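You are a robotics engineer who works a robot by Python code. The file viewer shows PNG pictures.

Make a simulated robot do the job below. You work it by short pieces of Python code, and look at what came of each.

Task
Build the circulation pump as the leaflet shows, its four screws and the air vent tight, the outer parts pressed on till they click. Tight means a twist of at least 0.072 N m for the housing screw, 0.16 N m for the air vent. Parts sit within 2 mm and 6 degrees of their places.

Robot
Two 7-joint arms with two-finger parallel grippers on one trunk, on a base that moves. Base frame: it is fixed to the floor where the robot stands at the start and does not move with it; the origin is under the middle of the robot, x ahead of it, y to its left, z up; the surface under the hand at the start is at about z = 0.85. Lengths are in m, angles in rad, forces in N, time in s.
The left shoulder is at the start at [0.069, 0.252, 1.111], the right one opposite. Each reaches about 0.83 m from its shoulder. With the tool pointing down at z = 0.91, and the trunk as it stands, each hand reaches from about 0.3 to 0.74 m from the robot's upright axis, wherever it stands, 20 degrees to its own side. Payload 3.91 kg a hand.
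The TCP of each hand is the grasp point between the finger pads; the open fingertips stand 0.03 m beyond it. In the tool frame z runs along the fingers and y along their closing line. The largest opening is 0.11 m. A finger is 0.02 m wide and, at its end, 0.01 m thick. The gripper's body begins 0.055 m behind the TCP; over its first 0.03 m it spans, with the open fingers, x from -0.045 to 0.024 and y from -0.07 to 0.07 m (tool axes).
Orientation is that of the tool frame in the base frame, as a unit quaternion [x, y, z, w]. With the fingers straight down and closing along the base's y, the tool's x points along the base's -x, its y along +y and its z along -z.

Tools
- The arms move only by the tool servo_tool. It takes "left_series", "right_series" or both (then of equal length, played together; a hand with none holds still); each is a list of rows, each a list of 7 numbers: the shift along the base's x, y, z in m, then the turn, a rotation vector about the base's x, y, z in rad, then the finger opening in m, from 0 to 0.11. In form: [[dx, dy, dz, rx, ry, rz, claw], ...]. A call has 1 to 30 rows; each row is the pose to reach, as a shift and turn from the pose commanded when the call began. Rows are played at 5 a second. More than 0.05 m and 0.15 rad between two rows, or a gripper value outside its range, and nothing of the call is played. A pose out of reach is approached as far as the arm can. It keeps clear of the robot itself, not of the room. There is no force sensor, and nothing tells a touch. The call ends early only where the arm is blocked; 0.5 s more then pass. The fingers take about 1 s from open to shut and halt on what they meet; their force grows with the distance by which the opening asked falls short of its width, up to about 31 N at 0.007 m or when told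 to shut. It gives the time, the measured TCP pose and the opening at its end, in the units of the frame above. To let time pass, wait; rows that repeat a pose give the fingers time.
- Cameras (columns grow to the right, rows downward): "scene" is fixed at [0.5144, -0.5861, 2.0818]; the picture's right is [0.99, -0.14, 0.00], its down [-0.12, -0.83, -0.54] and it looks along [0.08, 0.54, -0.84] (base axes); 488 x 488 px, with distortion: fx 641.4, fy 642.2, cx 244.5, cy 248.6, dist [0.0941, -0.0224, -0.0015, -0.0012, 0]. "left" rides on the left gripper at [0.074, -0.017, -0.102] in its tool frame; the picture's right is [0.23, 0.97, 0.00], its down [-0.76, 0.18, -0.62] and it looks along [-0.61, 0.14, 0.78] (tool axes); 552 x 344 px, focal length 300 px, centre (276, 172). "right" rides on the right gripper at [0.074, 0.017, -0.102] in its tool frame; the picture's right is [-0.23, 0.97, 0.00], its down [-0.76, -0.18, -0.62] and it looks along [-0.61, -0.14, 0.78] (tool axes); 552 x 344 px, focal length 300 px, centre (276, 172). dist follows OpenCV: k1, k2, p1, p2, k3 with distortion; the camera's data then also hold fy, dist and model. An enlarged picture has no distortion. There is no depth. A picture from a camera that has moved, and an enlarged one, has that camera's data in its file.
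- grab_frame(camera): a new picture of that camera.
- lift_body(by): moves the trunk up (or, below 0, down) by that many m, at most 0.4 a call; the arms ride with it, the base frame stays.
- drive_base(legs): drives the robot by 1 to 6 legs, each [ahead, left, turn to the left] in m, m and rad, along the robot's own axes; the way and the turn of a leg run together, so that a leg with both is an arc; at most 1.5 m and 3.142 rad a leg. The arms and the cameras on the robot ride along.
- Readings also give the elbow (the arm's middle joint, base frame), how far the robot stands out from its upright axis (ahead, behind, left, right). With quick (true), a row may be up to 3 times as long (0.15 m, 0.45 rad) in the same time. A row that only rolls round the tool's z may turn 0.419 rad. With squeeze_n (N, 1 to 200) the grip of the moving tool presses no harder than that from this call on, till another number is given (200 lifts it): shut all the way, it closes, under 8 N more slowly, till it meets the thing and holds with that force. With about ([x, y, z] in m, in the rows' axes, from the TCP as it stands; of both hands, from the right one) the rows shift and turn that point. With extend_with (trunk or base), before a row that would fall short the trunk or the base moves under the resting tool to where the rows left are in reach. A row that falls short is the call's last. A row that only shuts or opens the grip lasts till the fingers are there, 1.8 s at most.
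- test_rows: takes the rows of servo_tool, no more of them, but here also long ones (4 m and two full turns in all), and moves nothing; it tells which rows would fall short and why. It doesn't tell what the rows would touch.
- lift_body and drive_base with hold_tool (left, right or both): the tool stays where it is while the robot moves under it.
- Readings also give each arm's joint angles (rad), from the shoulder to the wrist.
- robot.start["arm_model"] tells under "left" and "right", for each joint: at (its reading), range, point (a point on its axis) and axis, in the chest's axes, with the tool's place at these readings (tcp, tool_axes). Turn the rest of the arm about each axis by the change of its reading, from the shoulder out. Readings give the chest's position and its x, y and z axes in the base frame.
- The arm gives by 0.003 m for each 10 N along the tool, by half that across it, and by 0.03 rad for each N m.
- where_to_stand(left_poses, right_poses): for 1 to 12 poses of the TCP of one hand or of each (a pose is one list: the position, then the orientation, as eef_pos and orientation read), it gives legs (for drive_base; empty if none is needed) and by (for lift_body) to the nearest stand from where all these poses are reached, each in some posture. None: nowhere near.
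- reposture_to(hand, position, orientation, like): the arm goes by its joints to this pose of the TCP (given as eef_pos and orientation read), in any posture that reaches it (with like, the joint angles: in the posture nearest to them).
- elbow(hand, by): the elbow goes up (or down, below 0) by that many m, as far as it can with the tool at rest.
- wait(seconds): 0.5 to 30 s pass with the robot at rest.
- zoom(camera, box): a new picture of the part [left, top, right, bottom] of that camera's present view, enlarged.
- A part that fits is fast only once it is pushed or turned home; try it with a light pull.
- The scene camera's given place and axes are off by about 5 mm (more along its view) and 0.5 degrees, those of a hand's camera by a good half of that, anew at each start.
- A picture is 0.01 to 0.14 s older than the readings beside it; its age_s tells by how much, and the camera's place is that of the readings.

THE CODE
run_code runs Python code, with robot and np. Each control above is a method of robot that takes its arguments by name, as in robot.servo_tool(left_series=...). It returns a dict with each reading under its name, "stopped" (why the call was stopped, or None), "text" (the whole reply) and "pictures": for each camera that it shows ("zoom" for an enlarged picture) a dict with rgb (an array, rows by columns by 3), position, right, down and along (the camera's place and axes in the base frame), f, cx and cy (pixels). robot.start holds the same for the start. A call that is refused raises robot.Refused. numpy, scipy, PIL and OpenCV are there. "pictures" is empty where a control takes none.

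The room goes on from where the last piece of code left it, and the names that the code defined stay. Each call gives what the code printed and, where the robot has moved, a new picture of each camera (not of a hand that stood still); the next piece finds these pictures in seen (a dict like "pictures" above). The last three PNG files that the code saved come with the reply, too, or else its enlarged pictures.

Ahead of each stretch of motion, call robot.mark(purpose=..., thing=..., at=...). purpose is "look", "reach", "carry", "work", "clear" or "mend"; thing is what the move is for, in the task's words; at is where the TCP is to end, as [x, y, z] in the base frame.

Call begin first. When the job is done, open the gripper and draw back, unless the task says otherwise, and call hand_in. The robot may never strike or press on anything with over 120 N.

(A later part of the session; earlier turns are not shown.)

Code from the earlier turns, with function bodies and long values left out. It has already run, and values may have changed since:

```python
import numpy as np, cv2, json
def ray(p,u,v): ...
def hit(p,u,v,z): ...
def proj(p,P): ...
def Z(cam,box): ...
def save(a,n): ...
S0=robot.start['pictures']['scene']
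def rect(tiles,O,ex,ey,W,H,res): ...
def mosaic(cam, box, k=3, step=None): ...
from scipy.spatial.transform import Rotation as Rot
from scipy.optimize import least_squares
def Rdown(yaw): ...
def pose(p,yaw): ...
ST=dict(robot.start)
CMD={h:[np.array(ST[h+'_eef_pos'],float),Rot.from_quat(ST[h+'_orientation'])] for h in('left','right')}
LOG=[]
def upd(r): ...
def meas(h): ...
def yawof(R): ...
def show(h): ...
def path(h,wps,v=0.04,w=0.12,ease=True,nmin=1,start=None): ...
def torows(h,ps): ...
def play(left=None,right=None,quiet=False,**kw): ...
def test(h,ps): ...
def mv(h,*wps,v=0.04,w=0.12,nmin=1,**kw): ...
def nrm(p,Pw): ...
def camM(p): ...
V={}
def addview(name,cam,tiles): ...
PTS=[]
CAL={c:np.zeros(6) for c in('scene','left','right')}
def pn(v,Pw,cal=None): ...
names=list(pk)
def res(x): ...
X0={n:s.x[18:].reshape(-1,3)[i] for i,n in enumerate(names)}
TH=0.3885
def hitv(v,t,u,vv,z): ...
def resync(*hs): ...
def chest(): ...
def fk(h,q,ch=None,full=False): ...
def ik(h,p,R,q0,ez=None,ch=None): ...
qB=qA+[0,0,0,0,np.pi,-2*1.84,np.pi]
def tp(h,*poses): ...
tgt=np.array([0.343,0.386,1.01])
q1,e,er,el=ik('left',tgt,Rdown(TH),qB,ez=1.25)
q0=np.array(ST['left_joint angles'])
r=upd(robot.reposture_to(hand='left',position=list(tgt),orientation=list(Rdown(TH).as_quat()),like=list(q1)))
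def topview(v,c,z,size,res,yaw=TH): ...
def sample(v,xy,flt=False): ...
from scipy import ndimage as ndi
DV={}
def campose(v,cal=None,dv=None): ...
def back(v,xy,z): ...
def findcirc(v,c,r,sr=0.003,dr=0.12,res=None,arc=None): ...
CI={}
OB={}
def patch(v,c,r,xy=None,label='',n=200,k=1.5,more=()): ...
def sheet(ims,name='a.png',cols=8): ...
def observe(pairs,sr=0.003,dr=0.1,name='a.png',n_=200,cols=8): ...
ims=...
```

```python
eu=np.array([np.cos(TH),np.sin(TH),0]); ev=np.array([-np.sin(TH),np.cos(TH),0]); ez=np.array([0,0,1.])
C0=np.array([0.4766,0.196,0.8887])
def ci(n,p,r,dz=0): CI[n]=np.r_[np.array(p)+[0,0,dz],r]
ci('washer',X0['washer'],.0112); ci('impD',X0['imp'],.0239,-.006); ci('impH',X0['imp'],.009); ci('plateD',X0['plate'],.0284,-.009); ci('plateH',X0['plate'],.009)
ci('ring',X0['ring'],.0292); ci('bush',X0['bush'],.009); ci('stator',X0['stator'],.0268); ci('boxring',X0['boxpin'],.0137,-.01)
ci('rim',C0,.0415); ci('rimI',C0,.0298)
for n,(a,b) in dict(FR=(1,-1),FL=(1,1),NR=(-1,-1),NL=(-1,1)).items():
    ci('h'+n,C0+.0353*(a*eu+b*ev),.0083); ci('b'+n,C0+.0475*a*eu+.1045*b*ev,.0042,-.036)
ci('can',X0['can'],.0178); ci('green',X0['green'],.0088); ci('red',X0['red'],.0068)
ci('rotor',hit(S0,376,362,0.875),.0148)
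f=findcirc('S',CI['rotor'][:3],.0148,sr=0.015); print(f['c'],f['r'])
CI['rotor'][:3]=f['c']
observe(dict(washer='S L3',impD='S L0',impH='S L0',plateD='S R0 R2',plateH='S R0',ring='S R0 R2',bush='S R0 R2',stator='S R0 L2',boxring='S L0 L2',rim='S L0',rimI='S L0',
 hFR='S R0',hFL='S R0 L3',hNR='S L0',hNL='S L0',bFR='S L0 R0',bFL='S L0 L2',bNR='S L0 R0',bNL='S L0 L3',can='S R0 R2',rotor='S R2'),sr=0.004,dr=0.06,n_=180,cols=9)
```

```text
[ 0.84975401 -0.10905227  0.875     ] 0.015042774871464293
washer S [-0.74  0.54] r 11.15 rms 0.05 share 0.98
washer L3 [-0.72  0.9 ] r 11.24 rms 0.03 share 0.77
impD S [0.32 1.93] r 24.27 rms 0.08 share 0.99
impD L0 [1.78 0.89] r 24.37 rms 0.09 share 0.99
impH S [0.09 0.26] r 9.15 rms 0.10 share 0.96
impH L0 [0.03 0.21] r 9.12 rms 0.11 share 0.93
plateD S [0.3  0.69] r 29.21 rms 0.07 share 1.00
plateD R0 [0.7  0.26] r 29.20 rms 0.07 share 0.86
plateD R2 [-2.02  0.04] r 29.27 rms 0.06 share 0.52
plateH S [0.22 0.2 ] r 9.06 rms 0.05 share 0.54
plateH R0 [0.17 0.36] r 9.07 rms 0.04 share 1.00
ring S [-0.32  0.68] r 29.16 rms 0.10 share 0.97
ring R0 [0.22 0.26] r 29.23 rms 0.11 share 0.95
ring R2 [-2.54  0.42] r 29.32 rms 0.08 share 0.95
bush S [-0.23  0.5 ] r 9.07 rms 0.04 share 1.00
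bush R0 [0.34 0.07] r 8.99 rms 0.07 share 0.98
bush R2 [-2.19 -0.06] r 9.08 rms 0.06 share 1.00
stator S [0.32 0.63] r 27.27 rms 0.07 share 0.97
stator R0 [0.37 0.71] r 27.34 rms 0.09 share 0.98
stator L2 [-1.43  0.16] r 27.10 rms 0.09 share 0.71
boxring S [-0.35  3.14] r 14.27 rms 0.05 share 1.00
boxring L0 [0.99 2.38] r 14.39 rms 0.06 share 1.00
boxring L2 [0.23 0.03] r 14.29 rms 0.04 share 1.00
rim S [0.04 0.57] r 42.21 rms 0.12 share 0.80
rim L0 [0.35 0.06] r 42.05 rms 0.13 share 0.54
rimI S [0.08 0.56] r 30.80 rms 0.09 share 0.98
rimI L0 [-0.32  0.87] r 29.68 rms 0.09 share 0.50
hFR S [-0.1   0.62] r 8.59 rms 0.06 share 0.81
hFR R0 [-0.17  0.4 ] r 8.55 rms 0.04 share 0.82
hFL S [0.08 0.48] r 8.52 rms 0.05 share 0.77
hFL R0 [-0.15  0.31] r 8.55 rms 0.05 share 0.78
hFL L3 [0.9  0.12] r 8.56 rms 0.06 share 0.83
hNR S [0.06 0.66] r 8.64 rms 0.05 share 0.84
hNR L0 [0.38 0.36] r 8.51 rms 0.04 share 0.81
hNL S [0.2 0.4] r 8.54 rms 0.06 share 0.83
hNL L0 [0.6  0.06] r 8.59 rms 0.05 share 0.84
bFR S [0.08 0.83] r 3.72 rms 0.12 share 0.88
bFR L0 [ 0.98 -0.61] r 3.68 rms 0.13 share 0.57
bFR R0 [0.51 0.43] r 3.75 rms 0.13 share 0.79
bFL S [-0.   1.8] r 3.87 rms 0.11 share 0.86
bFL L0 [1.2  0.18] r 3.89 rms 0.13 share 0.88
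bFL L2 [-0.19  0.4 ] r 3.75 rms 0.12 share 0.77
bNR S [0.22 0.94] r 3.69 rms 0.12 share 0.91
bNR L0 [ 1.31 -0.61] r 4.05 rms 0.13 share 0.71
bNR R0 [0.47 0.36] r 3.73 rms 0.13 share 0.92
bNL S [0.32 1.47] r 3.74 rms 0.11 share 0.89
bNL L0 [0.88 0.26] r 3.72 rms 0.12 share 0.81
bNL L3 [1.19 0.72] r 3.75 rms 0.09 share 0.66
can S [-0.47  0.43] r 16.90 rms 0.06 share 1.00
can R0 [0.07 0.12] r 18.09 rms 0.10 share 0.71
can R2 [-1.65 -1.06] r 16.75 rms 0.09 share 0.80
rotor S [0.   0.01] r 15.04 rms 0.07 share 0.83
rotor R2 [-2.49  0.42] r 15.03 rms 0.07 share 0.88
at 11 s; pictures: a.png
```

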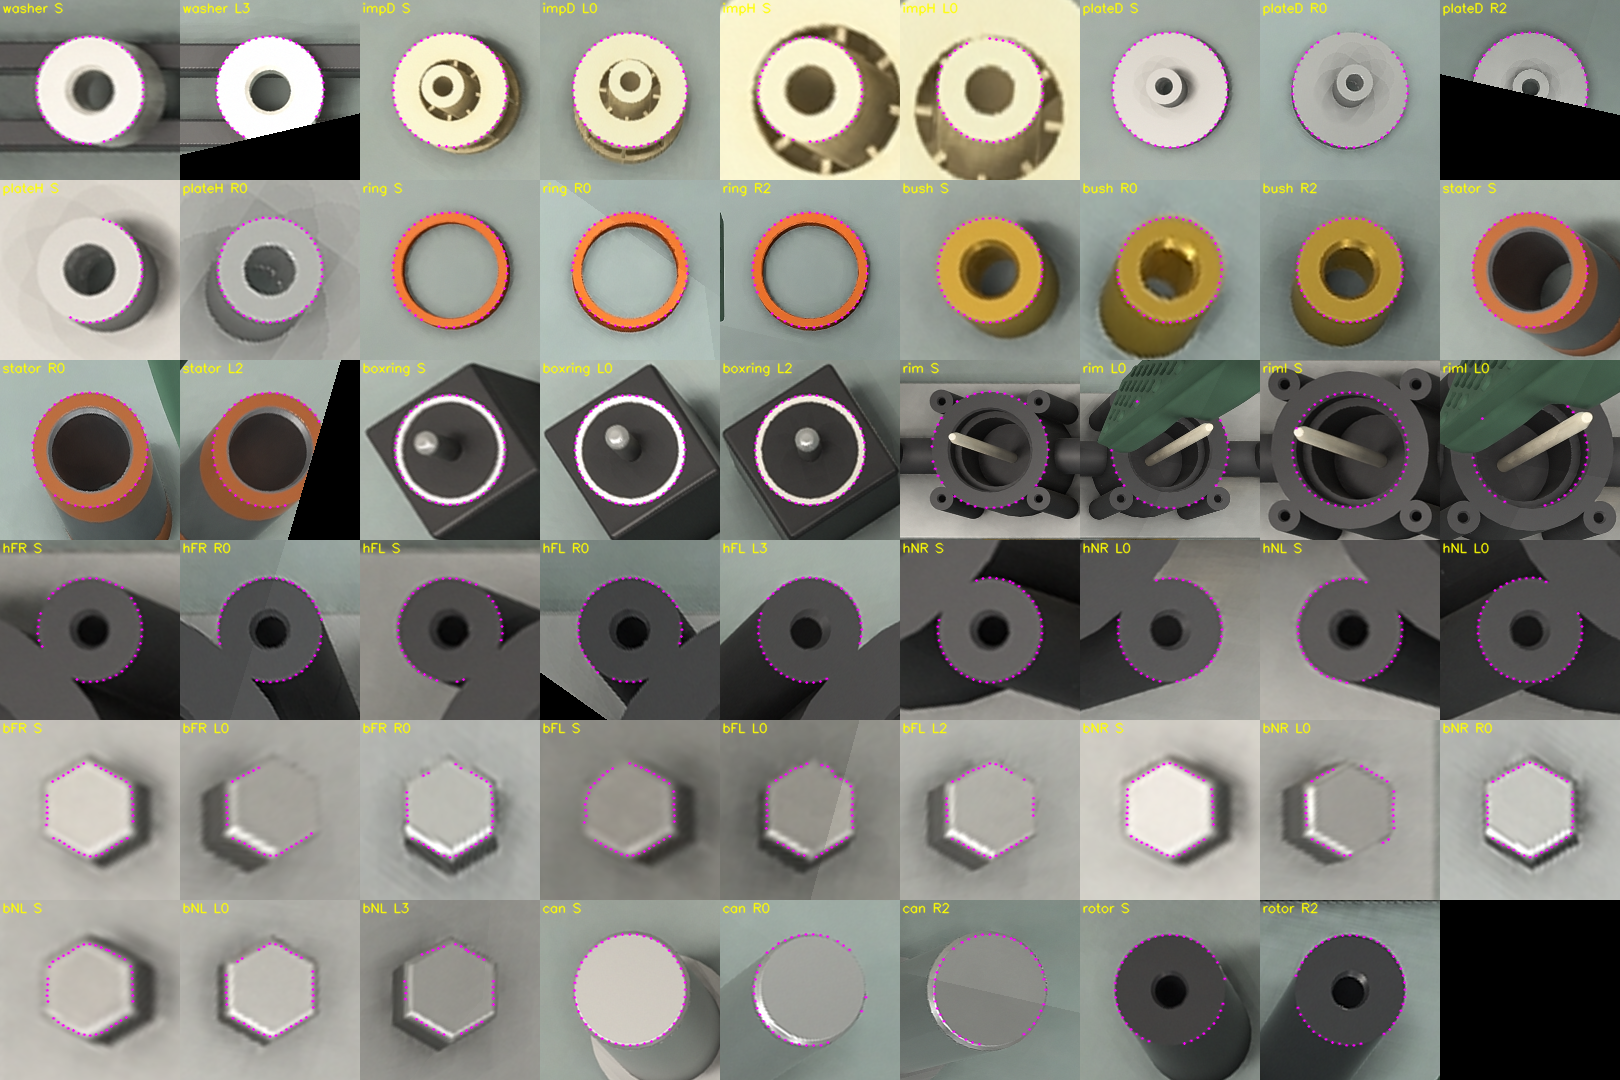

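```python
for k in [('can','R0'),('can','R2'),('rimI','L0'),('bFR','L0'),('bNR','L0')]: OB.pop(k,None)
SAMEZ=[['rim','rimI','hFR','hFL','hNR','hNL'],['bFR','bFL','bNR','bNL']]
CONC=[['rim','rimI'],['impD','impH'],['plateD','plateH']]
EXTRA=[]   # functions(cal,dv,ci)->residuals
def ell(v,xy,c):
    """reduce edge points to a centre ray and an apparent radius"""
    Pw=back(v,xy,c[2])[:,:2]; s=least_squares(lambda p:np.hypot(*(Pw-p[:2]).T)-p[2],[c[0],c[1],c[3]],loss='soft_l1',f_scale=1e-4,x_scale=1e-3)
    return s.x,len(xy)/96
def bundle(verbose=True,sp=0.0007,sr_=0.0015):
    cams=('scene','left','right'); ns=sorted({n for n,v in OB}); vs=sorted({v for n,v in OB if V[v]['cam']!='scene'}|{v for n,v,_ in PT2 if V[v]['cam']!='scene'}); pn_=sorted({n for n,v,_ in PT2})
    A=np.arange(4)*np.pi/2; red={}
    for (n,v),xy in OB.items():
        p,sh=ell(v,xy,CI[n]); q=np.stack([p[0]+p[2]*np.cos(A),p[1]+p[2]*np.sin(A),np.full(4,CI[n][2])],-1)
        dist=np.linalg.norm(q[0]-V[v]['pos']); sig=(0.00004+0.00022*min(dist,0.5))/sh**1.5*(2 if n[0]=='b' and len(n)==3 else 1)
        xy4=pn(v,q); red[n,v]=(np.c_[xy4,np.ones(4)],sig)
    def unpack(x):
        cal={c:x[6*i:6*i+6] for i,c in enumerate(cams)}; k=18
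        dv={v:x[k+6*i:k+6*i+6] for i,v in enumerate(vs)}; k+=6*len(vs)
        c={n:x[k+4*i:k+4*i+4] for i,n in enumerate(ns)}; k+=4*len(ns)
        c.update({n:x[k+3*i:k+3*i+3] for i,n in enumerate(pn_)}); return cal,dv,c
    def f(x,det=False):
        cal,dv,c=unpack(x); o=[x[:3]/np.array([.005,.005,.008]),x[3:6]/.008,x[6:9]/.003,x[9:12]/.005,x[12:15]/.003,x[15:18]/.005]
        for v in vs: o+=[dv[v][:3]/sp,dv[v][3:]/sr_]
        cp={v:campose(v,cal,dv) for v in {v for n,v in red}|{v for n,v,_ in PT2}}; D={}
        for (n,v),(h,sig) in red.items():
            oo,M=cp[v]; d=h@M.T; q=oo[:2]+d[:,:2]*((c[n][2]-oo[2])/d[:,2])[:,None]; e=np.hypot(*(q-c[n][:2]).T)-c[n][3]
            rr=np.array([(e[0]-e[2])/2/sig,(e[1]-e[3])/2/sig,e.mean()/(sig+0.00005)]); o.append(rr); D[n,v]=rr*sig
        for n,v,xy in PT2:
            oo,M=cp[v]; q=(c[n]-oo)@M; e=(q[:2]/q[2]-xy)*q[2]; o.append(e/0.0002); D[n,v]=e
        for n in ns: o.append([(c[n][2]-CI[n][2])/0.05])
        for g in SAMEZ:
            g=[n for n in g if n in c]; o.append([(c[n][2]-c[g[0]][2])/0.00005 for n in g[1:]])
        for g in CONC:
            g=[n for n in g if n in c]
            for n in g[1:]: o.append((c[n][:2]-c[g[0]][:2])/0.00005)
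        for e in EXTRA: o.append(e(cal,dv,c))
        return D if det else np.concatenate(o)
    x0=np.concatenate([CAL[c] for c in cams]+[DV.get(v,np.zeros(6)) for v in vs]+[CI[n] for n in ns]+[X0[n] for n in pn_])
    s=least_squares(f,x0,x_scale=1e-3,loss='soft_l1',f_scale=2.5,max_nfev=12); cal,dv,c=unpack(s.x); CAL.update(cal); DV.update(dv)
    for n in ns: CI[n]=c[n]
    for n in pn_: X0[n]=c[n]
    sd=unpack(np.sqrt(np.diag(np.linalg.pinv(s.jac.T@s.jac))))
    print('cost',round(s.cost,1),'n',len(s.fun)-len(x0))
    for k in cams: print(k,(cal[k]*1000).round(1),'sd',(sd[0][k]*1000).round(1))
    if verbose:
        for v in vs: print(v,(dv[v]*1000).round(1))
        for n in ns+pn_: print(n,(c[n]*1000).round(2),'sd',(sd[2][n]*1000).round(1))
    for k,e in f(s.x,True).items():
        if np.abs(e).max()>0.0003: print('  big',k,(e*1000).round(2))
PT2=[]
bundle()
save(cv2.resize(Z('left',[110,60,202,117.3])['rgb'],None,fx=2,fy=2),'a.png'); save(cv2.resize(Z('left',[350,115,442,172.3])['rgb'],None,fx=2,fy=2),'b.png')
```

```text
cost 10.5 n 95
scene [-0.1 -3.6 -3.2  5.5 -2.9  0.5] sd [3.5 3.5 5.  2.5 2.4 2.6]
left [-1.2 -0.4 -1.   1.9 -1.8  1.6] sd [1.7 2.  2.  2.6 2.7 2.5]
right [ 0.4 -0.5  2.3 -2.4  1.5  0.2] sd [1.9 2.  2.1 3.  3.1 2.6]
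L0 [-0.2 -0.1 -0.3 -0.4  0.   0.2]
L2 [-0.1  0.6  1.   0.2 -0.4  0.1]
L3 [ 0.  -0.5 -0.7 -0.1  0.2 -0.2]
R0 [-0.5  0.2 -0.2 -0.   0.5  0.1]
R2 [ 1.  -0.  -0.1 -0.  -0.6 -0.4]
bFL [481.17 311.03 853.15   3.86] sd [1.8 1.7 2.7 0.2]
bFR [560.21 117.14 853.15   3.76] sd [1.9 1.8 2.7 0.3]
bNL [393.44 274.92 853.15   3.73] sd [1.7 1.7 2.7 0.2]
bNR [472.5   81.24 853.15   3.73] sd [1.8 1.7 2.7 0.3]
boxring [391.33 571.94 866.65  14.26] sd [1.9 2.1 2.9 0.1]
bush [732.94 -28.76 852.25   9.04] sd [2.4 2.2 2.8 0.1]
can [ 697.57 -215.35  893.58   16.9 ] sd [ 8.  15.8 50.   0.7]
hFL [495.89 241.78 888.52   8.53] sd [1.8 1.7 2.6 0.1]
hFR [522.47 176.63 888.52   8.56] sd [1.8 1.7 2.6 0.2]
hNL [430.75 215.04 888.52   8.56] sd [1.7 1.6 2.6 0.2]
hNR [457.34 150.03 888.51   8.57] sd [1.7 1.7 2.6 0.2]
impD [620.53 459.72 852.52  24.25] sd [2.1 1.9 2.8 0.2]
impH [620.53 459.72 856.5    9.14] sd [2.1 1.9 2.8 0.2]
plateD [605.46 -41.93 846.02  29.17] sd [2.1 2.1 2.7 0.2]
plateH [605.46 -41.93 854.15   9.07] sd [2.1 2.1 2.7 0.2]
rim [476.62 195.87 888.52  42.13] sd [1.7 1.7 2.6 0.3]
rimI [476.62 195.87 888.52  30.77] sd [1.7 1.7 2.6 0.2]
ring [704.72  85.66 846.68  29.19] sd [2.3 2.  2.8 0.2]
rotor [ 849.81 -109.18  874.29   15.05] sd [2.8 2.5 2.8 0.2]
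stator [667.68 315.62 880.99  27.27] sd [2.1 1.9 2.7 0.2]
washer [316.5  375.6  857.24  11.19] sd [1.7 1.9 3.  0.2]
  big ('bFL', 'L0') [ 0.2  -0.45  0.02]
  big ('bFL', 'L2') [-0.06  0.36 -0.08]
at 11 s; pictures: a.png, b.png
```

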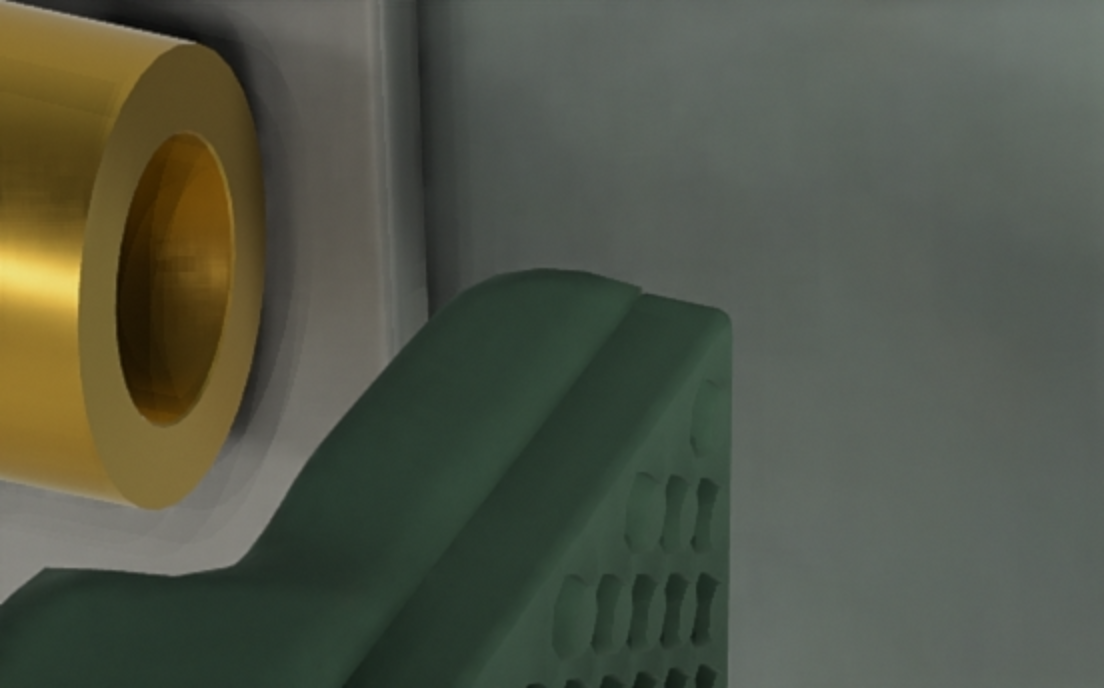

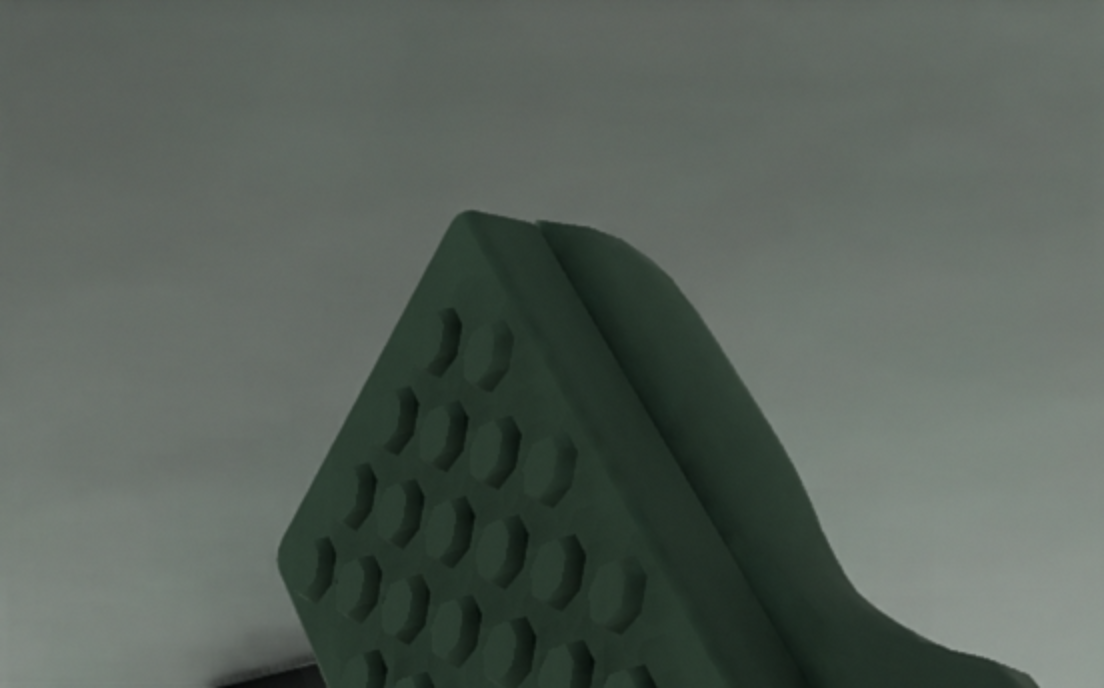

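```python
for h in('left','right'):
    for i in range(2):
        r=robot.grab_frame(camera=h); p=r['pictures'][h]; print(h,p['position'],p['right'],p['along'],r.get(h+'_eef_pos'))
    P_,R_=meas(h); print(' cam in tool (meas)',R_.inv().apply(p['position']-P_).round(4),'(cmd)',CMD[h][1].inv().apply(p['position']-CMD[h][0]).round(4))
    print((R_.inv().as_matrix()@camM(p)).T.round(4))
print(V['R2']['pos'],V['R2']['M'].T.round(4)); print(V['L3']['pos'])
print([ (l['t'],l['right_eef_pos']) for l in LOG])
for v,h in(('L0','left'),('R0','right')):
    print(v,(Rot.from_quat(robot.start[h+'_orientation']).inv().as_matrix()@V[v]['M']).T.round(4), V[v]['pos'],robot.start['pictures'][h]['position'])
```

```text
left [0.2814 0.3437 1.1128] [-0.5804  0.8144  0.    ] [ 0.5087  0.3626 -0.7809] None
left [0.2814 0.3437 1.1128] [-0.5804  0.8144  0.    ] [ 0.5087  0.3626 -0.7809] None
 cam in tool (meas) [ 0.0744 -0.0157 -0.1036] (cmd) [ 0.073  -0.0158 -0.1028]
[[ 2.248e-01  9.744e-01 -9.000e-04]
 [-7.621e-01  1.752e-01 -6.233e-01]
 [-6.072e-01  1.408e-01  7.820e-01]]
right [ 0.5435 -0.0442  1.2025] [-0.1635  0.9865  0.0016] [ 0.6156  0.1033 -0.7813] None
right [ 0.5435 -0.0442  1.2025] [-0.1635  0.9865  0.0016] [ 0.6156  0.1033 -0.7813] None
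 cam in tool (meas) [ 0.0761  0.0172 -0.1018] (cmd) [ 0.0754  0.0166 -0.1036]
[[-0.2243  0.9745 -0.0036]
 [-0.7621 -0.1777 -0.6226]
 [-0.6073 -0.137   0.7825]]
[ 0.545  -0.0448  1.2025] [[-0.162   0.9868 -0.0013]
 [ 0.7717  0.1275  0.6231]
 [ 0.6151  0.0999 -0.7821]]
[0.2814 0.3437 1.1128]
[(2.1, [0.4196, -0.2663, 1.0993]), (4.0, [0.6196, -0.0311, 1.0989]), (6.0, [0.6187, -0.0327, 1.0984]), (11.1, [0.6207, -0.0313, 1.1009])]
L0 [[ 2.274e-01  9.738e-01  5.000e-04]
 [-7.613e-01  1.781e-01 -6.235e-01]
 [-6.072e-01  1.414e-01  7.818e-01]] [0.2938 0.3391 1.2352] [0.2938 0.3391 1.2352]
R0 [[-0.2248  0.9744  0.    ]
 [-0.7616 -0.1757 -0.6238]
 [-0.6078 -0.1403  0.7816]] [0.3586 0.0039 1.3061] [0.3586 0.0039 1.3061]
at 11 s; pictures: none, as the robot has not moved
```

```python
def orth(M): U,_,Vt=np.linalg.svd(M); return U@Vt
NOM={'left':(np.array([0.074,-0.017,-0.102]),orth(np.array([[0.226,0.9741,0],[-0.7615,0.1767,-0.6235],[-0.6074,0.1409,0.7818]]).T)),
     'right':(np.array([0.074,0.017,-0.102]),orth(np.array([[-0.226,0.9741,0],[-0.7615,-0.1767,-0.6235],[-0.6074,-0.1409,0.7818]]).T))}
def settool(v,others):
    w=V[v]; t=w['tiles'][0]; a,M=NOM[w['cam']]; Rc=Rot.from_matrix(camM(t)@M.T)
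    R=Rot.concatenate([Rc]+[o[1] for o in others]).mean()
    p=np.mean([np.array(t['position'])-R.apply(a)]+[o[0] for o in others],0)
    w['tool']=(p,R); w['pos']=p+R.apply(a); w['M']=R.as_matrix()@M; DV.pop(v,None)
def rd(l,h): return np.array(l[h+'_eef_pos']),Rot.from_quat(l[h+'_orientation'])
settool('L0',[rd(robot.start,'left'),rd(LOG[0],'left')]); settool('R0',[rd(robot.start,'right')])
settool('R1',[rd(LOG[0],'right')]); settool('L2',[rd(LOG[1],'left'),rd(LOG[2],'left')]); settool('R2',[rd(LOG[1],'right'),rd(LOG[2],'right'),rd(LOG[3],'right')])
settool('L3',[rd(LOG[3],'left'),CMD['left']])
def intool(h,cal=None):
    a,M=NOM[h]; c=(cal or CAL)[h]; return a+M@c[:3],M@Rot.from_rotvec(c[3:]).as_matrix()
def pt(h,Pt,cal=None):
    o,M=intool(h,cal); q=(np.asarray(Pt)-o)@M; return q[...,:2]/q[...,2:]
def padview(v,y,res=0.0001):
    h=V[v]['cam']; xs=np.arange(-0.016,0.016,res)+res/2; zs=np.arange(-0.03,0.036,res)+res/2
    Pt=np.stack([xs[None,:]+0*zs[:,None],np.full((len(zs),len(xs)),y),zs[:,None]+0*xs[None,:]],-1)
    im=(255*(sample(v,pt(h,Pt),True).clip(0,255)/255)**0.6).astype(np.uint8)
    for x in(-0.01,0,0.01): cv2.line(im,(int(round((x+0.016)/res)),0),(int(round((x+0.016)/res)),len(zs)),(255,0,255),1)
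    for z in(0,0.03): cv2.line(im,(0,int(round((z+0.03)/res))),(len(xs),int(round((z+0.03)/res))),(255,0,255),1)
    return im
bundle(False)
sheet([padview(v,y) for v in('L0','R0') for y in(-0.055,0.055)],cols=4)
```

```text
cost 4.0 n 95
scene [ 1.2 -3.3  0.6  5.  -5.3  1.6] sd [3.5 3.5 4.9 2.5 2.4 2.6]
left [-0.9 -1.2 -1.7  2.3 -2.8 -0.1] sd [1.7 2.  2.  2.6 2.6 2.5]
right [ 0.4 -1.2  1.9 -1.2  0.2  0.2] sd [1.9 2.  2.1 2.9 3.1 2.6]
at 11 s; pictures: a.png
```

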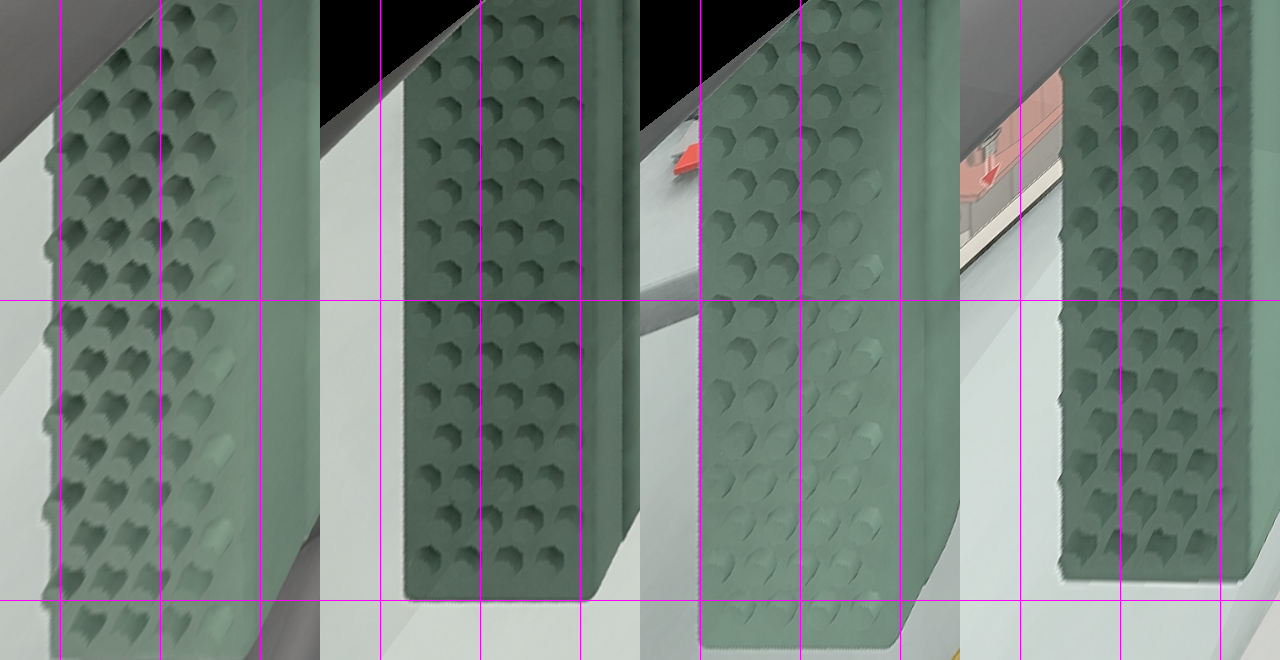

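```python
# silhouette edges of pad (core box + rounding). G = [half width a, face offset d, tip z, rounding]
FE=[]  # (hand, opening, side, kind, xy array)
GP=np.array([0.0088,0.0012,0.0293,0.0007])
def edge3(kind,side,wd,G):
    a,d,zt,rho=G; y=side*(wd/2+d)
    if kind=='tip': return np.array([-a,y,zt]),np.array([1.,0,0]),np.array([0,0,1.])
    if kind=='far': return np.array([-a,y,zt]),np.array([0,0,-1.]),np.array([-1.,0,0])
    if kind=='bot': return np.array([a,y,zt]),np.array([0,side*1.,0]),np.array([0,0,1.])
def fres(h,wd,side,kind,xy,cal,G):
    o,M=intool(h,cal); p,e,out=edge3(kind,side,wd,G); d=np.c_[xy,np.ones(len(xy))]@M.T
    n=np.cross(d,e); n/=np.linalg.norm(n,axis=1)[:,None]; n*=np.sign(n@out)[:,None]
    return n@(o-p)-G[3]
for h,side,kind,pts in [('left',-1,'far',[(-.0107,0.01),(-.0107,0.025)]),('left',1,'far',[(-.0075,0.0),(-.0075,0.025)]),('left',1,'tip',[(-.005,.0301),(.009,.0301)]),
                        ('right',-1,'far',[(-.0101,0.0),(-.0101,0.025)]),('right',-1,'tip',[(-.008,.0348),(.008,.0348)]),('right',1,'far',[(-.0058,0),(-.0058,.025)]),('right',1,'tip',[(-.004,.028),(.01,.028)])]:
    FE.append((h,0.11,side,kind,pt(h,np.array([[x,side*0.055,z] for x,z in pts]))))
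FE.append(('left',0.11,-1,'tip',np.array([[(171.0-276)/300.3,(95-172)/300.3],[(170.8-276)/300.3,(110-172)/300.3]])))
def fitfing():
    def f(x):
        cal={'left':x[:6],'right':x[6:12]}; G=x[12:]
        return np.concatenate([fres(*e,cal,G)/0.0001 for e in FE]+[(x[:3]-CAL['left'][:3])/.002,(x[3:6]-CAL['left'][3:])/.003,(x[6:9]-CAL['right'][:3])/.002,(x[9:12]-CAL['right'][3:])/.003,(G-[0.0088,0.0012,0.0293,0.0007])/[.001,.001,.0004,.0002]])
    s=least_squares(f,np.r_[CAL['left'],CAL['right'],GP],x_scale=1e-3); return s
s=fitfing(); print(s.cost,(s.x*1000).round(2)); calF={'left':s.x[:6],'right':s.x[6:12]}; GP=s.x[12:]
def findedges(v,wd,cal,kinds=('tip','far','bot'),sides=(-1,1),rng=0.0005,rng_={}):
    h=V[v]['cam']; out=[]; o,M=intool(h,cal)
    for side in sides:
        for kind in kinds:
            p,e,od=edge3(kind,side,wd,GP); t0,t1=rng_.get(kind,{'tip':(0.001,2*GP[0]-0.001),'far':(0.001,0.022),'bot':(0.0003,0.0018)}[kind]); ts=np.linspace(t0,t1,40)
            Pt=p+ts[:,None]*e; n=np.cross(Pt-o,e); n/=np.linalg.norm(n,axis=1)[:,None]; n*=np.sign(n@od)[:,None]
            ss=np.linspace(-rng,rng,51); Q=Pt[:,None]+(GP[3]+ss)[None,:,None]*n[:,None]
            im=sample(v,pt(h,Q,cal),True); g=np.linalg.norm(ndi.gaussian_filter1d(im,2,axis=1,order=1),axis=-1); j=g[:,3:-3].argmax(1)+3
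            dd=ss[j]; k=slice(0,20),slice(20,40); q=30 if kind=='far' else 50
            xy=pt(h,np.array([Pt[a].mean(0)+(GP[3]+np.percentile(dd[a],q))*n[a].mean(0) for a in k]),cal)
            print(v,side,kind,[round(np.percentile(dd[a],q)*1000,2) for a in k],'sd',round(dd.std()*1000,2),'g',g.max(1).mean().round(1)); out.append((h,wd,side,kind,xy))
    return out
FE=findedges('L0',0.11,calF,rng=0.0008)+findedges('R0',0.11,calF,rng=0.0008)
s=fitfing(); print(s.cost,(s.x*1000).round(2),s.fun[:24].round(1))
```

```text
2.4228694376827793 [-1.86  0.18 -2.31  2.64 -3.05 -3.01 -0.77  0.58  1.48 -1.65 -0.17  0.23
  8.36  0.2  29.41  0.75]
L0 -1 tip [np.float64(-0.03), np.float64(-0.03)] sd 0.28 g 12.4
L0 -1 far [np.float64(0.06), np.float64(0.06)] sd 0.11 g 25.1
L0 -1 bot [np.float64(0.7), np.float64(0.7)] sd 0.0 g 2.7
L0 1 tip [np.float64(0.03), np.float64(0.06)] sd 0.02 g 34.4
L0 1 far [np.float64(0.13), np.float64(0.1)] sd 0.01 g 31.7
L0 1 bot [np.float64(0.7), np.float64(0.67)] sd 0.4 g 1.6
R0 -1 tip [np.float64(0.06), np.float64(0.06)] sd 0.01 g 18.5
R0 -1 far [np.float64(0.06), np.float64(0.03)] sd 0.02 g 19.8
R0 -1 bot [np.float64(0.45), np.float64(-0.42)] sd 0.49 g 1.2
R0 1 tip [np.float64(0.06), np.float64(0.1)] sd 0.02 g 38.2
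R0 1 far [np.float64(0.03), np.float64(-0.0)] sd 0.05 g 44.0
R0 1 bot [np.float64(-0.11), np.float64(0.35)] sd 0.36 g 3.4
38.48032021486165 [-1.95  0.2  -1.57  0.65 -2.74 -3.45 -0.66  0.64  2.27 -0.04 -0.88  0.34
  8.55 -0.09 29.37  0.75] [-0.8 -0.8  1.2  1.1  0.7  0.7 -1.1 -0.7  1.6  1.2  1.   0.7  1.   1.
 -1.3 -1.5  3.3 -5.3  0.6  0.9 -0.9 -1.2 -2.8  1.8]
at 11 s; pictures: none, as the robot has not moved
```

```python
FE=[e for e in FE if e[3]!='bot']
s=fitfing(); calF={'left':s.x[:6],'right':s.x[6:12]}; GP=s.x[12:]
FE+=findedges('L0',0.11,calF,('bot',),rng=0.0025)+findedges('R0',0.11,calF,('bot',),rng=0.0025)
s=fitfing(); print(s.cost,(s.x*1000).round(2),s.fun[:24].round(1)); calF={'left':s.x[:6],'right':s.x[6:12]}; GP=s.x[12:]
def camcrop(v,xy0,half,n=400):
    a=np.linspace(-half,half,n); xy=np.stack([xy0[0]+a[None,:]+0*a[:,None],xy0[1]+a[:,None]+0*a[None,:]],-1)
    im=sample(v,xy); return im,lambda q:(np.asarray(q)-xy0+half)/(2*half)*(n-1)
def poly(im,pts,col=(255,0,255),closed=False): cv2.polylines(im,[np.round(np.asarray(pts)*16).astype(np.int32)],closed,col,1,cv2.LINE_AA,4)
ims=[]
for v in('L0','R0'):
    h=V[v]['cam']
    for side in(-1,1):
        im,F=camcrop(v,pt(h,[0,side*.055,.027],calF),0.1); a,d,zt,rho=GP; y=side*(.055+d)
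        poly(im,F(pt(h,[[-a,y,0],[-a,y,zt],[a,y,zt],[a,y+side*.003,zt],[a,y,zt],[a,y,0]],calF))); ims.append(im)
sheet(ims,cols=4)
```

```text
L0 -1 bot [np.float64(1.0), np.float64(1.0)] sd 0.04 g 5.8
L0 1 bot [np.float64(1.0), np.float64(1.0)] sd 0.0 g 41.8
R0 -1 bot [np.float64(1.0), np.float64(1.0)] sd 0.0 g 25.8
R0 1 bot [np.float64(1.0), np.float64(1.0)] sd 0.02 g 29.2
2.238134535928487 [-1.93  0.41 -2.12  2.19 -3.12 -1.76 -0.62  1.09  1.6  -1.66 -0.35  0.78
  8.94  0.24 29.42  0.76] [ 0.1  0.2 -0.1 -0.2 -0.2  0.1  0.2 -0.1 -0.   0.   0.2 -0.1 -0.1  0.2
  0.1 -0.2  0.   0.   0.   0.   0.   0.   0.   0. ]
at 11 s; pictures: a.png
```

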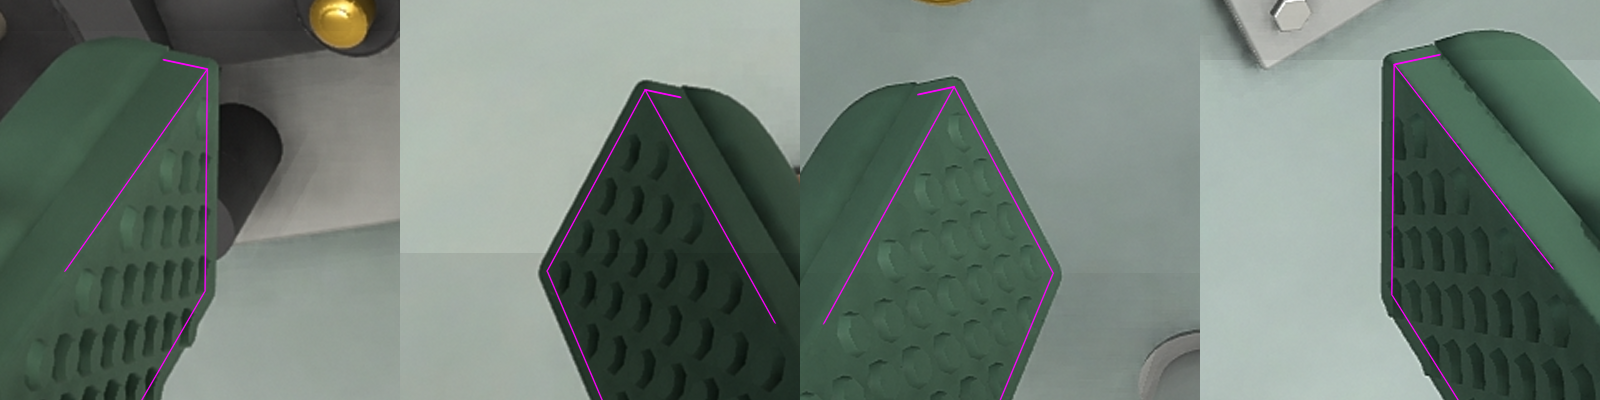

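```python
def bundle(verbose=True,sp=0.0005,sr_=0.0013,showv=False):
    global GP
    cams=('scene','left','right'); ns=sorted({n for n,v in OB}); vs=sorted({v for n,v in OB if V[v]['cam']!='scene'}|{v for n,v,_ in PT2 if V[v]['cam']!='scene'}); pn_=sorted({n for n,v,_ in PT2})
    A=np.arange(4)*np.pi/2; red={}
    for (n,v),xy in OB.items():
        p,sh=ell(v,xy,CI[n]); q=np.stack([p[0]+p[2]*np.cos(A),p[1]+p[2]*np.sin(A),np.full(4,CI[n][2])],-1)
        dist=np.linalg.norm(q[0]-V[v]['pos']); sig=(0.00004+0.00016*min(dist,0.5))/sh**1.5*(3 if n[0]=='b' and len(n)==3 else 1)
        xy4=pn(v,q); red[n,v]=(np.c_[xy4,np.ones(4)],sig)
    def unpack(x):
        cal={c:x[6*i:6*i+6] for i,c in enumerate(cams)}; k=18
        dv={v:x[k+6*i:k+6*i+6] for i,v in enumerate(vs)}; k+=6*len(vs)
        c={n:x[k+4*i:k+4*i+4] for i,n in enumerate(ns)}; k+=4*len(ns)
        c.update({n:x[k+3*i:k+3*i+3] for i,n in enumerate(pn_)}); c['G']=x[-4:]; return cal,dv,c
    def f(x,det=False):
        cal,dv,c=unpack(x); o=[x[:3]/np.array([.005,.005,.008]),x[3:6]/.008,x[6:9]/.002,x[9:12]/.004,x[12:15]/.002,x[15:18]/.004]
        for v in vs: o+=[dv[v][:3]/sp,dv[v][3:]/sr_]
        cp={v:campose(v,cal,dv) for v in {v for n,v in red}|{v for n,v,_ in PT2}}; D={}
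        for (n,v),(h,sig) in red.items():
            oo,M=cp[v]; d=h@M.T; q=oo[:2]+d[:,:2]*((c[n][2]-oo[2])/d[:,2])[:,None]; e=np.hypot(*(q-c[n][:2]).T)-c[n][3]
            rr=np.array([(e[0]-e[2])/2/sig,(e[1]-e[3])/2/sig,e.mean()/(sig+0.00005)]); o.append(rr); D[n,v]=rr*sig
        for n,v,xy in PT2:
            oo,M=cp[v]; q=(c[n]-oo)@M; e=(q[:2]/q[2]-xy)*q[2]; o.append(e/0.0002); D[n,v]=e
        for n in ns: o.append([(c[n][2]-CI[n][2])/0.05])
        for g in SAMEZ:
            g=[n for n in g if n in c]; o.append([(c[n][2]-c[g[0]][2])/0.00005 for n in g[1:]])
        for g in CONC:
            g=[n for n in g if n in c]
            for n in g[1:]: o.append((c[n][:2]-c[g[0]][:2])/0.00005)
        for i,e in enumerate(FE): D['F',i]=fres(*e,cal,c['G']); o.append(D['F',i]/0.00006)
        o.append((c['G']-[0.009,0.0008,0.0293,0.0007])/[.001,.001,.0003,.0002])
        for e in EXTRA: o.append(e(cal,dv,c))
        return D if det else np.concatenate(o)
    x0=np.concatenate([CAL[c] for c in cams]+[DV.get(v,np.zeros(6)) for v in vs]+[CI[n] for n in ns]+[X0[n] for n in pn_]+[GP])
    s=least_squares(f,x0,x_scale=1e-3,loss='soft_l1',f_scale=2.5,max_nfev=10); cal,dv,c=unpack(s.x); CAL.update(cal); DV.update(dv); GP=c['G']
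    for n in ns: CI[n]=c[n]
    for n in pn_: X0[n]=c[n]
    sd=unpack(np.sqrt(np.diag(np.linalg.pinv(s.jac.T@s.jac))))
    print('cost',round(s.cost,1),'n',len(s.fun)-len(x0),'G',(GP*1000).round(2))
    for k in cams: print(k,(cal[k]*1000).round(1),'sd',(sd[0][k]*1000).round(1))
    for v in (vs if showv else vs[:0]): print(v,(dv[v]*1000).round(1))
    for n in (ns+pn_ if verbose is True else (verbose or [])): print(n,(c[n]*1000).round(2),'sd',(sd[2][n]*1000).round(1))
    for k,e in f(s.x,True).items():
        if np.abs(e).max()>0.0003: print('  big',k,(e*1000).round(2))
bundle(['washer','rim'])
def snap(name,h,pts=(),k=6,box=None,k2=3,usecmd=True):
    """store a view: sharp tiles round given world points, plus coarser tiles for a box"""
    p=robot.grab_frame(camera=h)['pictures'][h]; tiles=[]; H_,W_=p['rgb'].shape[:2]
    for q in pts:
        q=np.array(q,float); kk=q[3] if len(q)>3 else k; u,v_=proj(p,q[:3]); tw,th=W_/kk,H_/kk
        if -20<u<W_+20 and -20<v_<H_+20:
            x=np.clip(u-tw/2,0,W_-tw); y=np.clip(v_-th/2,0,H_-th); tiles.append(Z(h,[x,y,x+tw,y+th]))
    if box is not None: tiles+=mosaic(h,box,k2)
    addview(name,h,tiles)
    if h!='scene': settool(name,[meas(h)]+([CMD[h],CMD[h]] if usecmd else [])); V[name]['w']=ST[h+'_width']
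    return p
w=CI['washer']
ps=path('left',[([w[0]+.004,w[1]+.002,0.94],None,0.05),([w[0],w[1],0.90],None,0.036)],v=0.035); print(test('left',ps))
robot.mark(purpose='reach',thing='thrust washer',at=[w[0],w[1],0.882])
play(left=ps)
snap('L4','left',box=[0,0,552,230],k2=4)
save(topview('L4',w,w[2],0.09,0.0001),'a.png')
```

```text
cost 211.0 n 119 G [ 8.91  0.91 30.61  1.19]
scene [ 1.2 -3.3  0.6  5.  -5.3  1.6] sd [2.8 2.9 2.6 2.1 2.  1.3]
left [-1.8 -0.9 -1.6  2.4 -2.7  0.1] sd [0.3 0.6 1.3 2.1 1.8 1.1]
right [-0.5 -0.3  2.3 -1.   0.3  0.1] sd [0.3 0.6 1.3 2.3 1.8 1.1]
washer [315.3  373.52 858.87  11.13] sd [0.8 0.7 1.9 0.1]
rim [474.81 194.75 889.37  42.  ] sd [0.9 0.5 1.5 0.2]
  big ('bFL', 'L0') [ 0.2  -0.34  0.03]
  big ('F', 0) [0.36 0.37]
  big ('F', 3) [-0.41 -0.42]
  big ('F', 4) [0.61 0.6 ]
  big ('F', 7) [-0.45 -0.47]
  big ('F', 8) [0.38 0.38]
  big ('F', 11) [0.35 0.35]
every row is in reach
left t 12.5 pos [0.3144 0.374  0.8999] yaw 0.394 err mm [-0.9  0.5 -0.1] mrad [2. 2. 6.] w 0.0358 q [ 1.89  0.99 -2.01  2.45  1.21 -1.3   1.52] stop: None
at 12 s; pictures: scene, left, a.png
```

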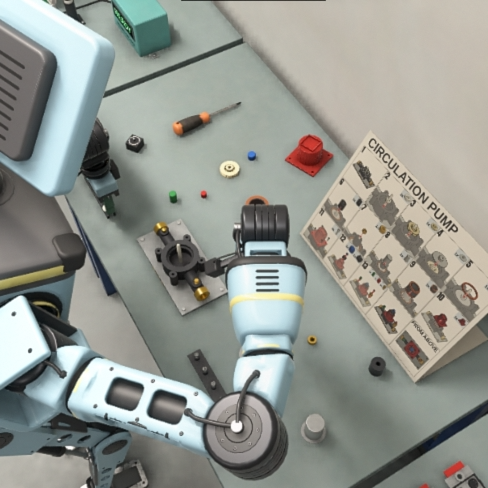

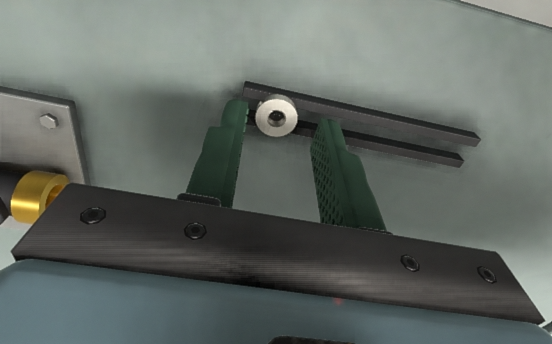

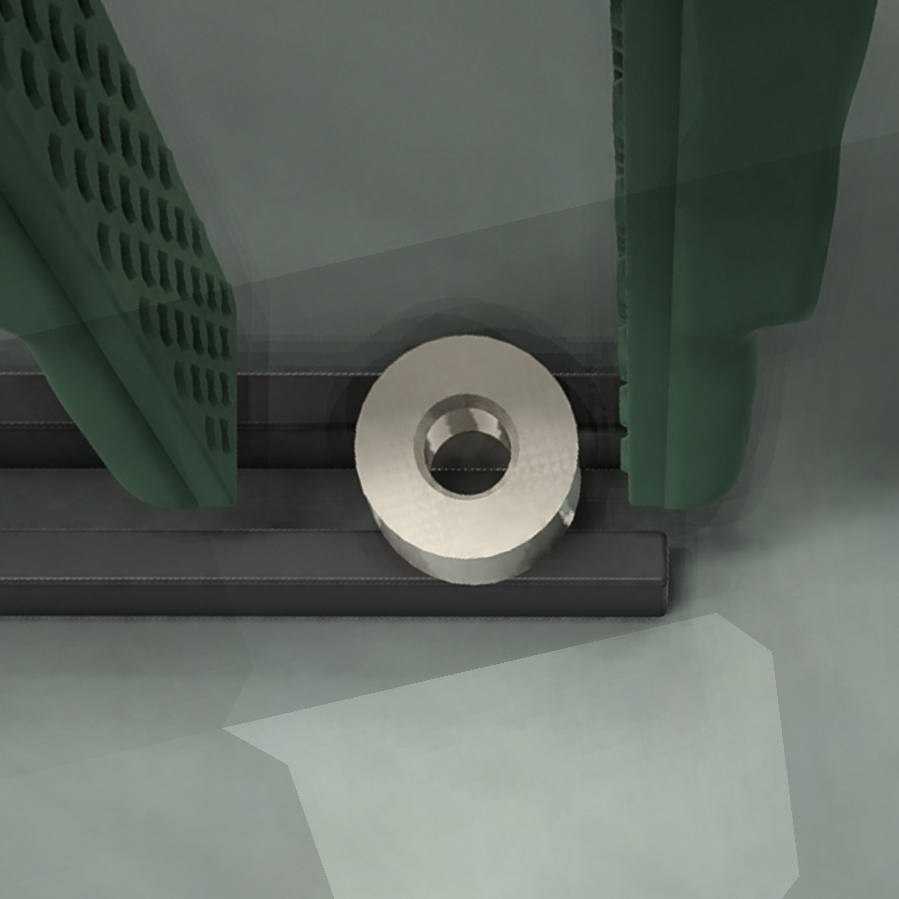

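```python
class SR: pass
def gn(f,x0,it=6,fs=2.5):
    x=x0.copy()
    for k in range(it):
        r=f(x)
        if k in(0,2) :
            J=np.empty((len(r),len(x)))
            for i in range(len(x)):
                y=x.copy(); y[i]+=1e-6; J[:,i]=(f(y)-r)/1e-6
        w=np.ones(len(r)) if k==0 else (1+(r/fs)**2)**-0.25
        x=x-np.linalg.lstsq(J*w[:,None],r*w,rcond=None)[0]
    s=SR(); s.x=x; s.fun=f(x); s.jac=J*w[:,None]; s.cost=0.5*np.sum(s.fun**2); return s
import inspect
_ls=least_squares
def least_squares(f,x0,*a,**k):
    if k.get('max_nfev')==10: return gn(f,np.array(x0,float))
    return _ls(f,x0,*a,**k)
bundle(['washer','rim'])
FE+=findedges('L4',0.036,CAL,('tip','far','bot'),sides=(1,),rng=0.001)+findedges('L4',0.036,CAL,('bot',),sides=(-1,),rng=0.001)
ci('washerB',CI['washer'][:3],.0112,-.005)
observe(dict(washer='L4',bNL='L4'),sr=0.004,dr=0.05,n_=300)
bundle(['washer','rim'],showv=True)
```

```text
cost 9.5 n 119 G [ 9.01  0.55 29.37  0.75]
scene [ 2.3 -4.1 -2.2  5.  -5.2  1.1] sd [2.6 2.7 2.5 2.  1.9 1.2]
left [-1.8  0.6 -3.1  2.4 -3.7 -1.7] sd [0.3 0.4 1.2 2.  1.7 0.6]
right [-0.7  1.3  0.7 -1.5  0.   0.7] sd [0.3 0.4 1.2 2.1 1.6 0.6]
washer [316.21 372.62 861.19  11.12] sd [0.7 0.7 1.7 0.1]
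rim [475.94 193.76 891.84  42.02] sd [0.8 0.5 1.4 0.2]
L4 1 tip [np.float64(-0.44), np.float64(-0.4)] sd 0.23 g 6.1
L4 1 far [np.float64(-0.4), np.float64(-0.44)] sd 0.07 g 8.8
L4 1 bot [np.float64(0.04), np.float64(0.02)] sd 0.03 g 2.3
L4 -1 bot [np.float64(0.0), np.float64(0.0)] sd 0.02 g 3.1
washer L4 [ 0.25 -0.75] r 11.17 rms 0.03 share 0.99
bNL L4 [ 1.11 -1.68] r 3.81 rms 0.06 share 0.53
cost 13.4 n 133 G [ 9.13  1.21 29.43  0.74]
scene [ 1.4 -5.  -1.9  4.8 -5.5  1.1] sd [2.5 2.7 2.4 1.9 1.8 1.1]
left [-1.9  1.  -4.9  3.  -3.8 -1.6] sd [0.3 0.4 0.3 1.9 1.6 0.5]
right [-0.7  1.6 -1.1 -1.3 -0.1  0.7] sd [0.3 0.4 0.3 2.1 1.6 0.5]
L0 [ 0.2 -0.   0.3  0.3 -0.6 -0.7]
L2 [ 0.  -0.1  0.1 -0.3 -0.3 -0.2]
L3 [-0.3 -0.6 -0.1 -0.8  0.7 -0.8]
L4 [ 0.   0.6 -0.2  0.7  0.2  0.2]
R0 [ 0.   0.2 -0.2 -0.3 -0.1  1.5]
R2 [ 0.  -0.1  0.1 -0.2 -0.1  0. ]
washer [315.38 371.79 863.36  11.11] sd [0.4 0.5 1.  0.1]
rim [474.89 193.26 893.95  41.96] sd [0.5 0.4 0.7 0.2]
  big ('bNL', 'L3') [-0.11  0.39 -0.02]
  big ('bNL', 'L4') [ 0.34 -0.42  0.07]
at 12 s; pictures: a.png
```

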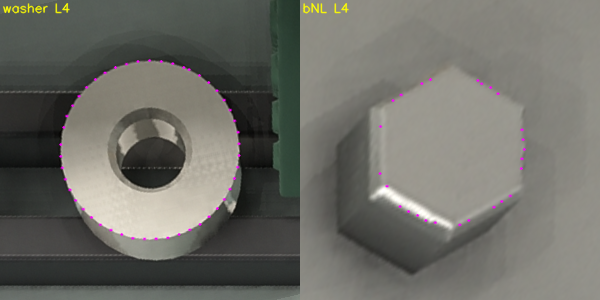

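```python
OB.pop(('bNL','L4'))
bundle(['washer'])
w=CI['washer'].copy()
def grip(h,g,n=1,**kw): return play(**{h:[(CMD[h][0].copy(),CMD[h][1],g)]*n},**kw)
robot.mark(purpose='reach',thing='thrust washer',at=[w[0],w[1],0.8893])
ps=path('left',[([w[0],w[1],0.8893],None,0.032)],nmin=2); ps+=[ps[-1],(ps[-1][0],ps[-1][1],0.0)]
play(left=ps)
snap('L5','left',pts=[w[:3]],k=4)
save(topview('L5',w,w[2],0.05,0.0001),'a.png')
```

```text
cost 12.3 n 130 G [ 9.13  1.2  29.43  0.74]
scene [ 1.5 -5.  -2.5  4.7 -5.4  1.2] sd [2.5 2.7 2.4 1.9 1.8 1.1]
left [-1.9  1.  -4.9  2.9 -3.7 -1.6] sd [0.3 0.4 0.3 1.9 1.6 0.5]
right [-0.6  1.6 -1.1 -1.3 -0.2  0.6] sd [0.3 0.4 0.3 2.1 1.6 0.5]
washer [315.42 371.73 863.41  11.11] sd [0.4 0.5 1.  0.1]
left t 13.7 pos [0.3153 0.3711 0.8882] yaw 0.390 err mm [-0.1 -0.6 -1.1] mrad [ 3. -4.  2.] w 0.0208 q [ 1.87  0.97 -2.04  2.44  1.16 -1.27  1.53] stop: None
at 14 s; pictures: scene, left, a.png
```

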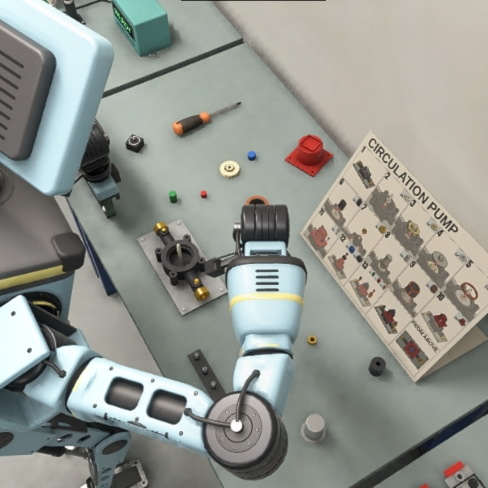

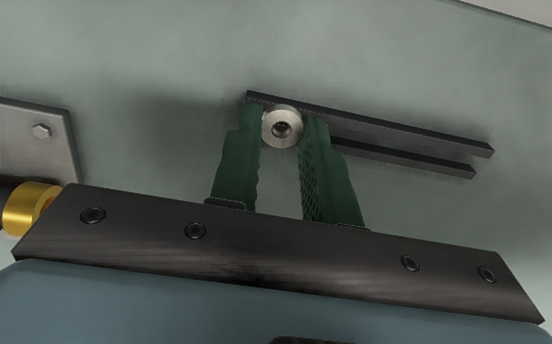

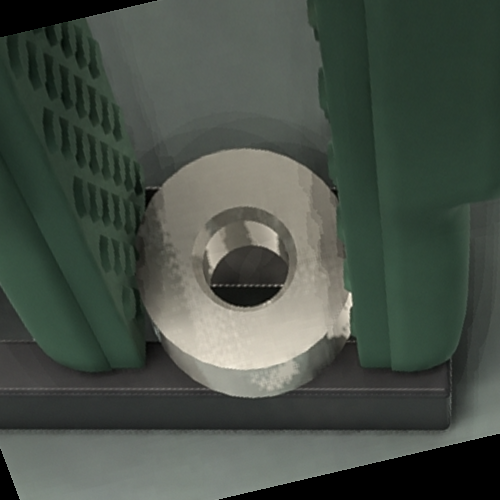

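```python
def tri(obs):
    A=np.zeros((3,3)); b=np.zeros(3)
    for v,xy in obs:
        o,M=campose(v); d=M@np.r_[xy,1]; d/=np.linalg.norm(d); Q=np.eye(3)-np.outer(d,d); A+=Q; b+=Q@o
    return np.linalg.solve(A,b)
for n in names: X0[n]=tri([(v,xy) for m,v,xy in PTS if m==n])
print({n:X0[n].round(4).tolist() for n in names})
c=CI['rim']
ps=path('left',[([w[0]+.002,w[1],0.915],),([w[0]+.03,w[1]-.03,0.955],),([c[0]-.045,c[1]+.05,0.982],),([c[0],c[1],0.98],)],v=0.04); print(test('left',ps))
robot.mark(purpose='carry',thing='thrust washer',at=[c[0],c[1],0.90])
play(left=ps)
snap('L6','left',box=[100,0,480,230],k2=5)
save(topview('L6',c,c[2],0.2,0.0002),'a.png')
```

```text
{'bFR': [0.5581, 0.1146, 0.8579], 'bNR': [0.4708, 0.079, 0.8579], 'bFL': [0.479, 0.3074, 0.8583], 'tip': [0.4749, 0.1931, 0.9363], 'hFR': [0.5206, 0.1737, 0.8944], 'hFL': [0.4947, 0.2406, 0.8911], 'hNR': [0.4558, 0.1478, 0.8934], 'nipR': [0.505, 0.1205, 0.8981], 'imp': [0.6178, 0.4555, 0.8619], 'red': [0.5455, 0.3843, 0.8615], 'green': [0.4716, 0.3815, 0.8757], 'boxpin': [0.3897, 0.5666, 0.8796], 'stator': [0.6646, 0.3113, 0.8867], 'ring': [0.7024, 0.0831, 0.8514], 'bush': [0.7303, -0.0307, 0.8575], 'plate': [0.603, -0.0439, 0.8597], 'can': [0.6955, -0.2165, 0.8986], 'vent': [0.5271, -0.2144, 0.8953], 's1': [0.4871, -0.0352, 0.8711], 's2': [0.5008, -0.0689, 0.8692], 's3': [0.5146, -0.1023, 0.8695], 's4': [0.5282, -0.136, 0.8703], 'knob': [0.6783, 0.4893, 0.8617]}
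every row is in reach
left t 16.0 pos [0.4742 0.1939 0.9797] yaw 0.390 err mm [-0.7  0.6 -0.3] mrad [ 1. -4.  2.] w 0.0208 q [ 2.01  0.24 -1.75  1.93  1.6  -1.39  1.68] stop: None
at 16 s; pictures: scene, left, a.png
```

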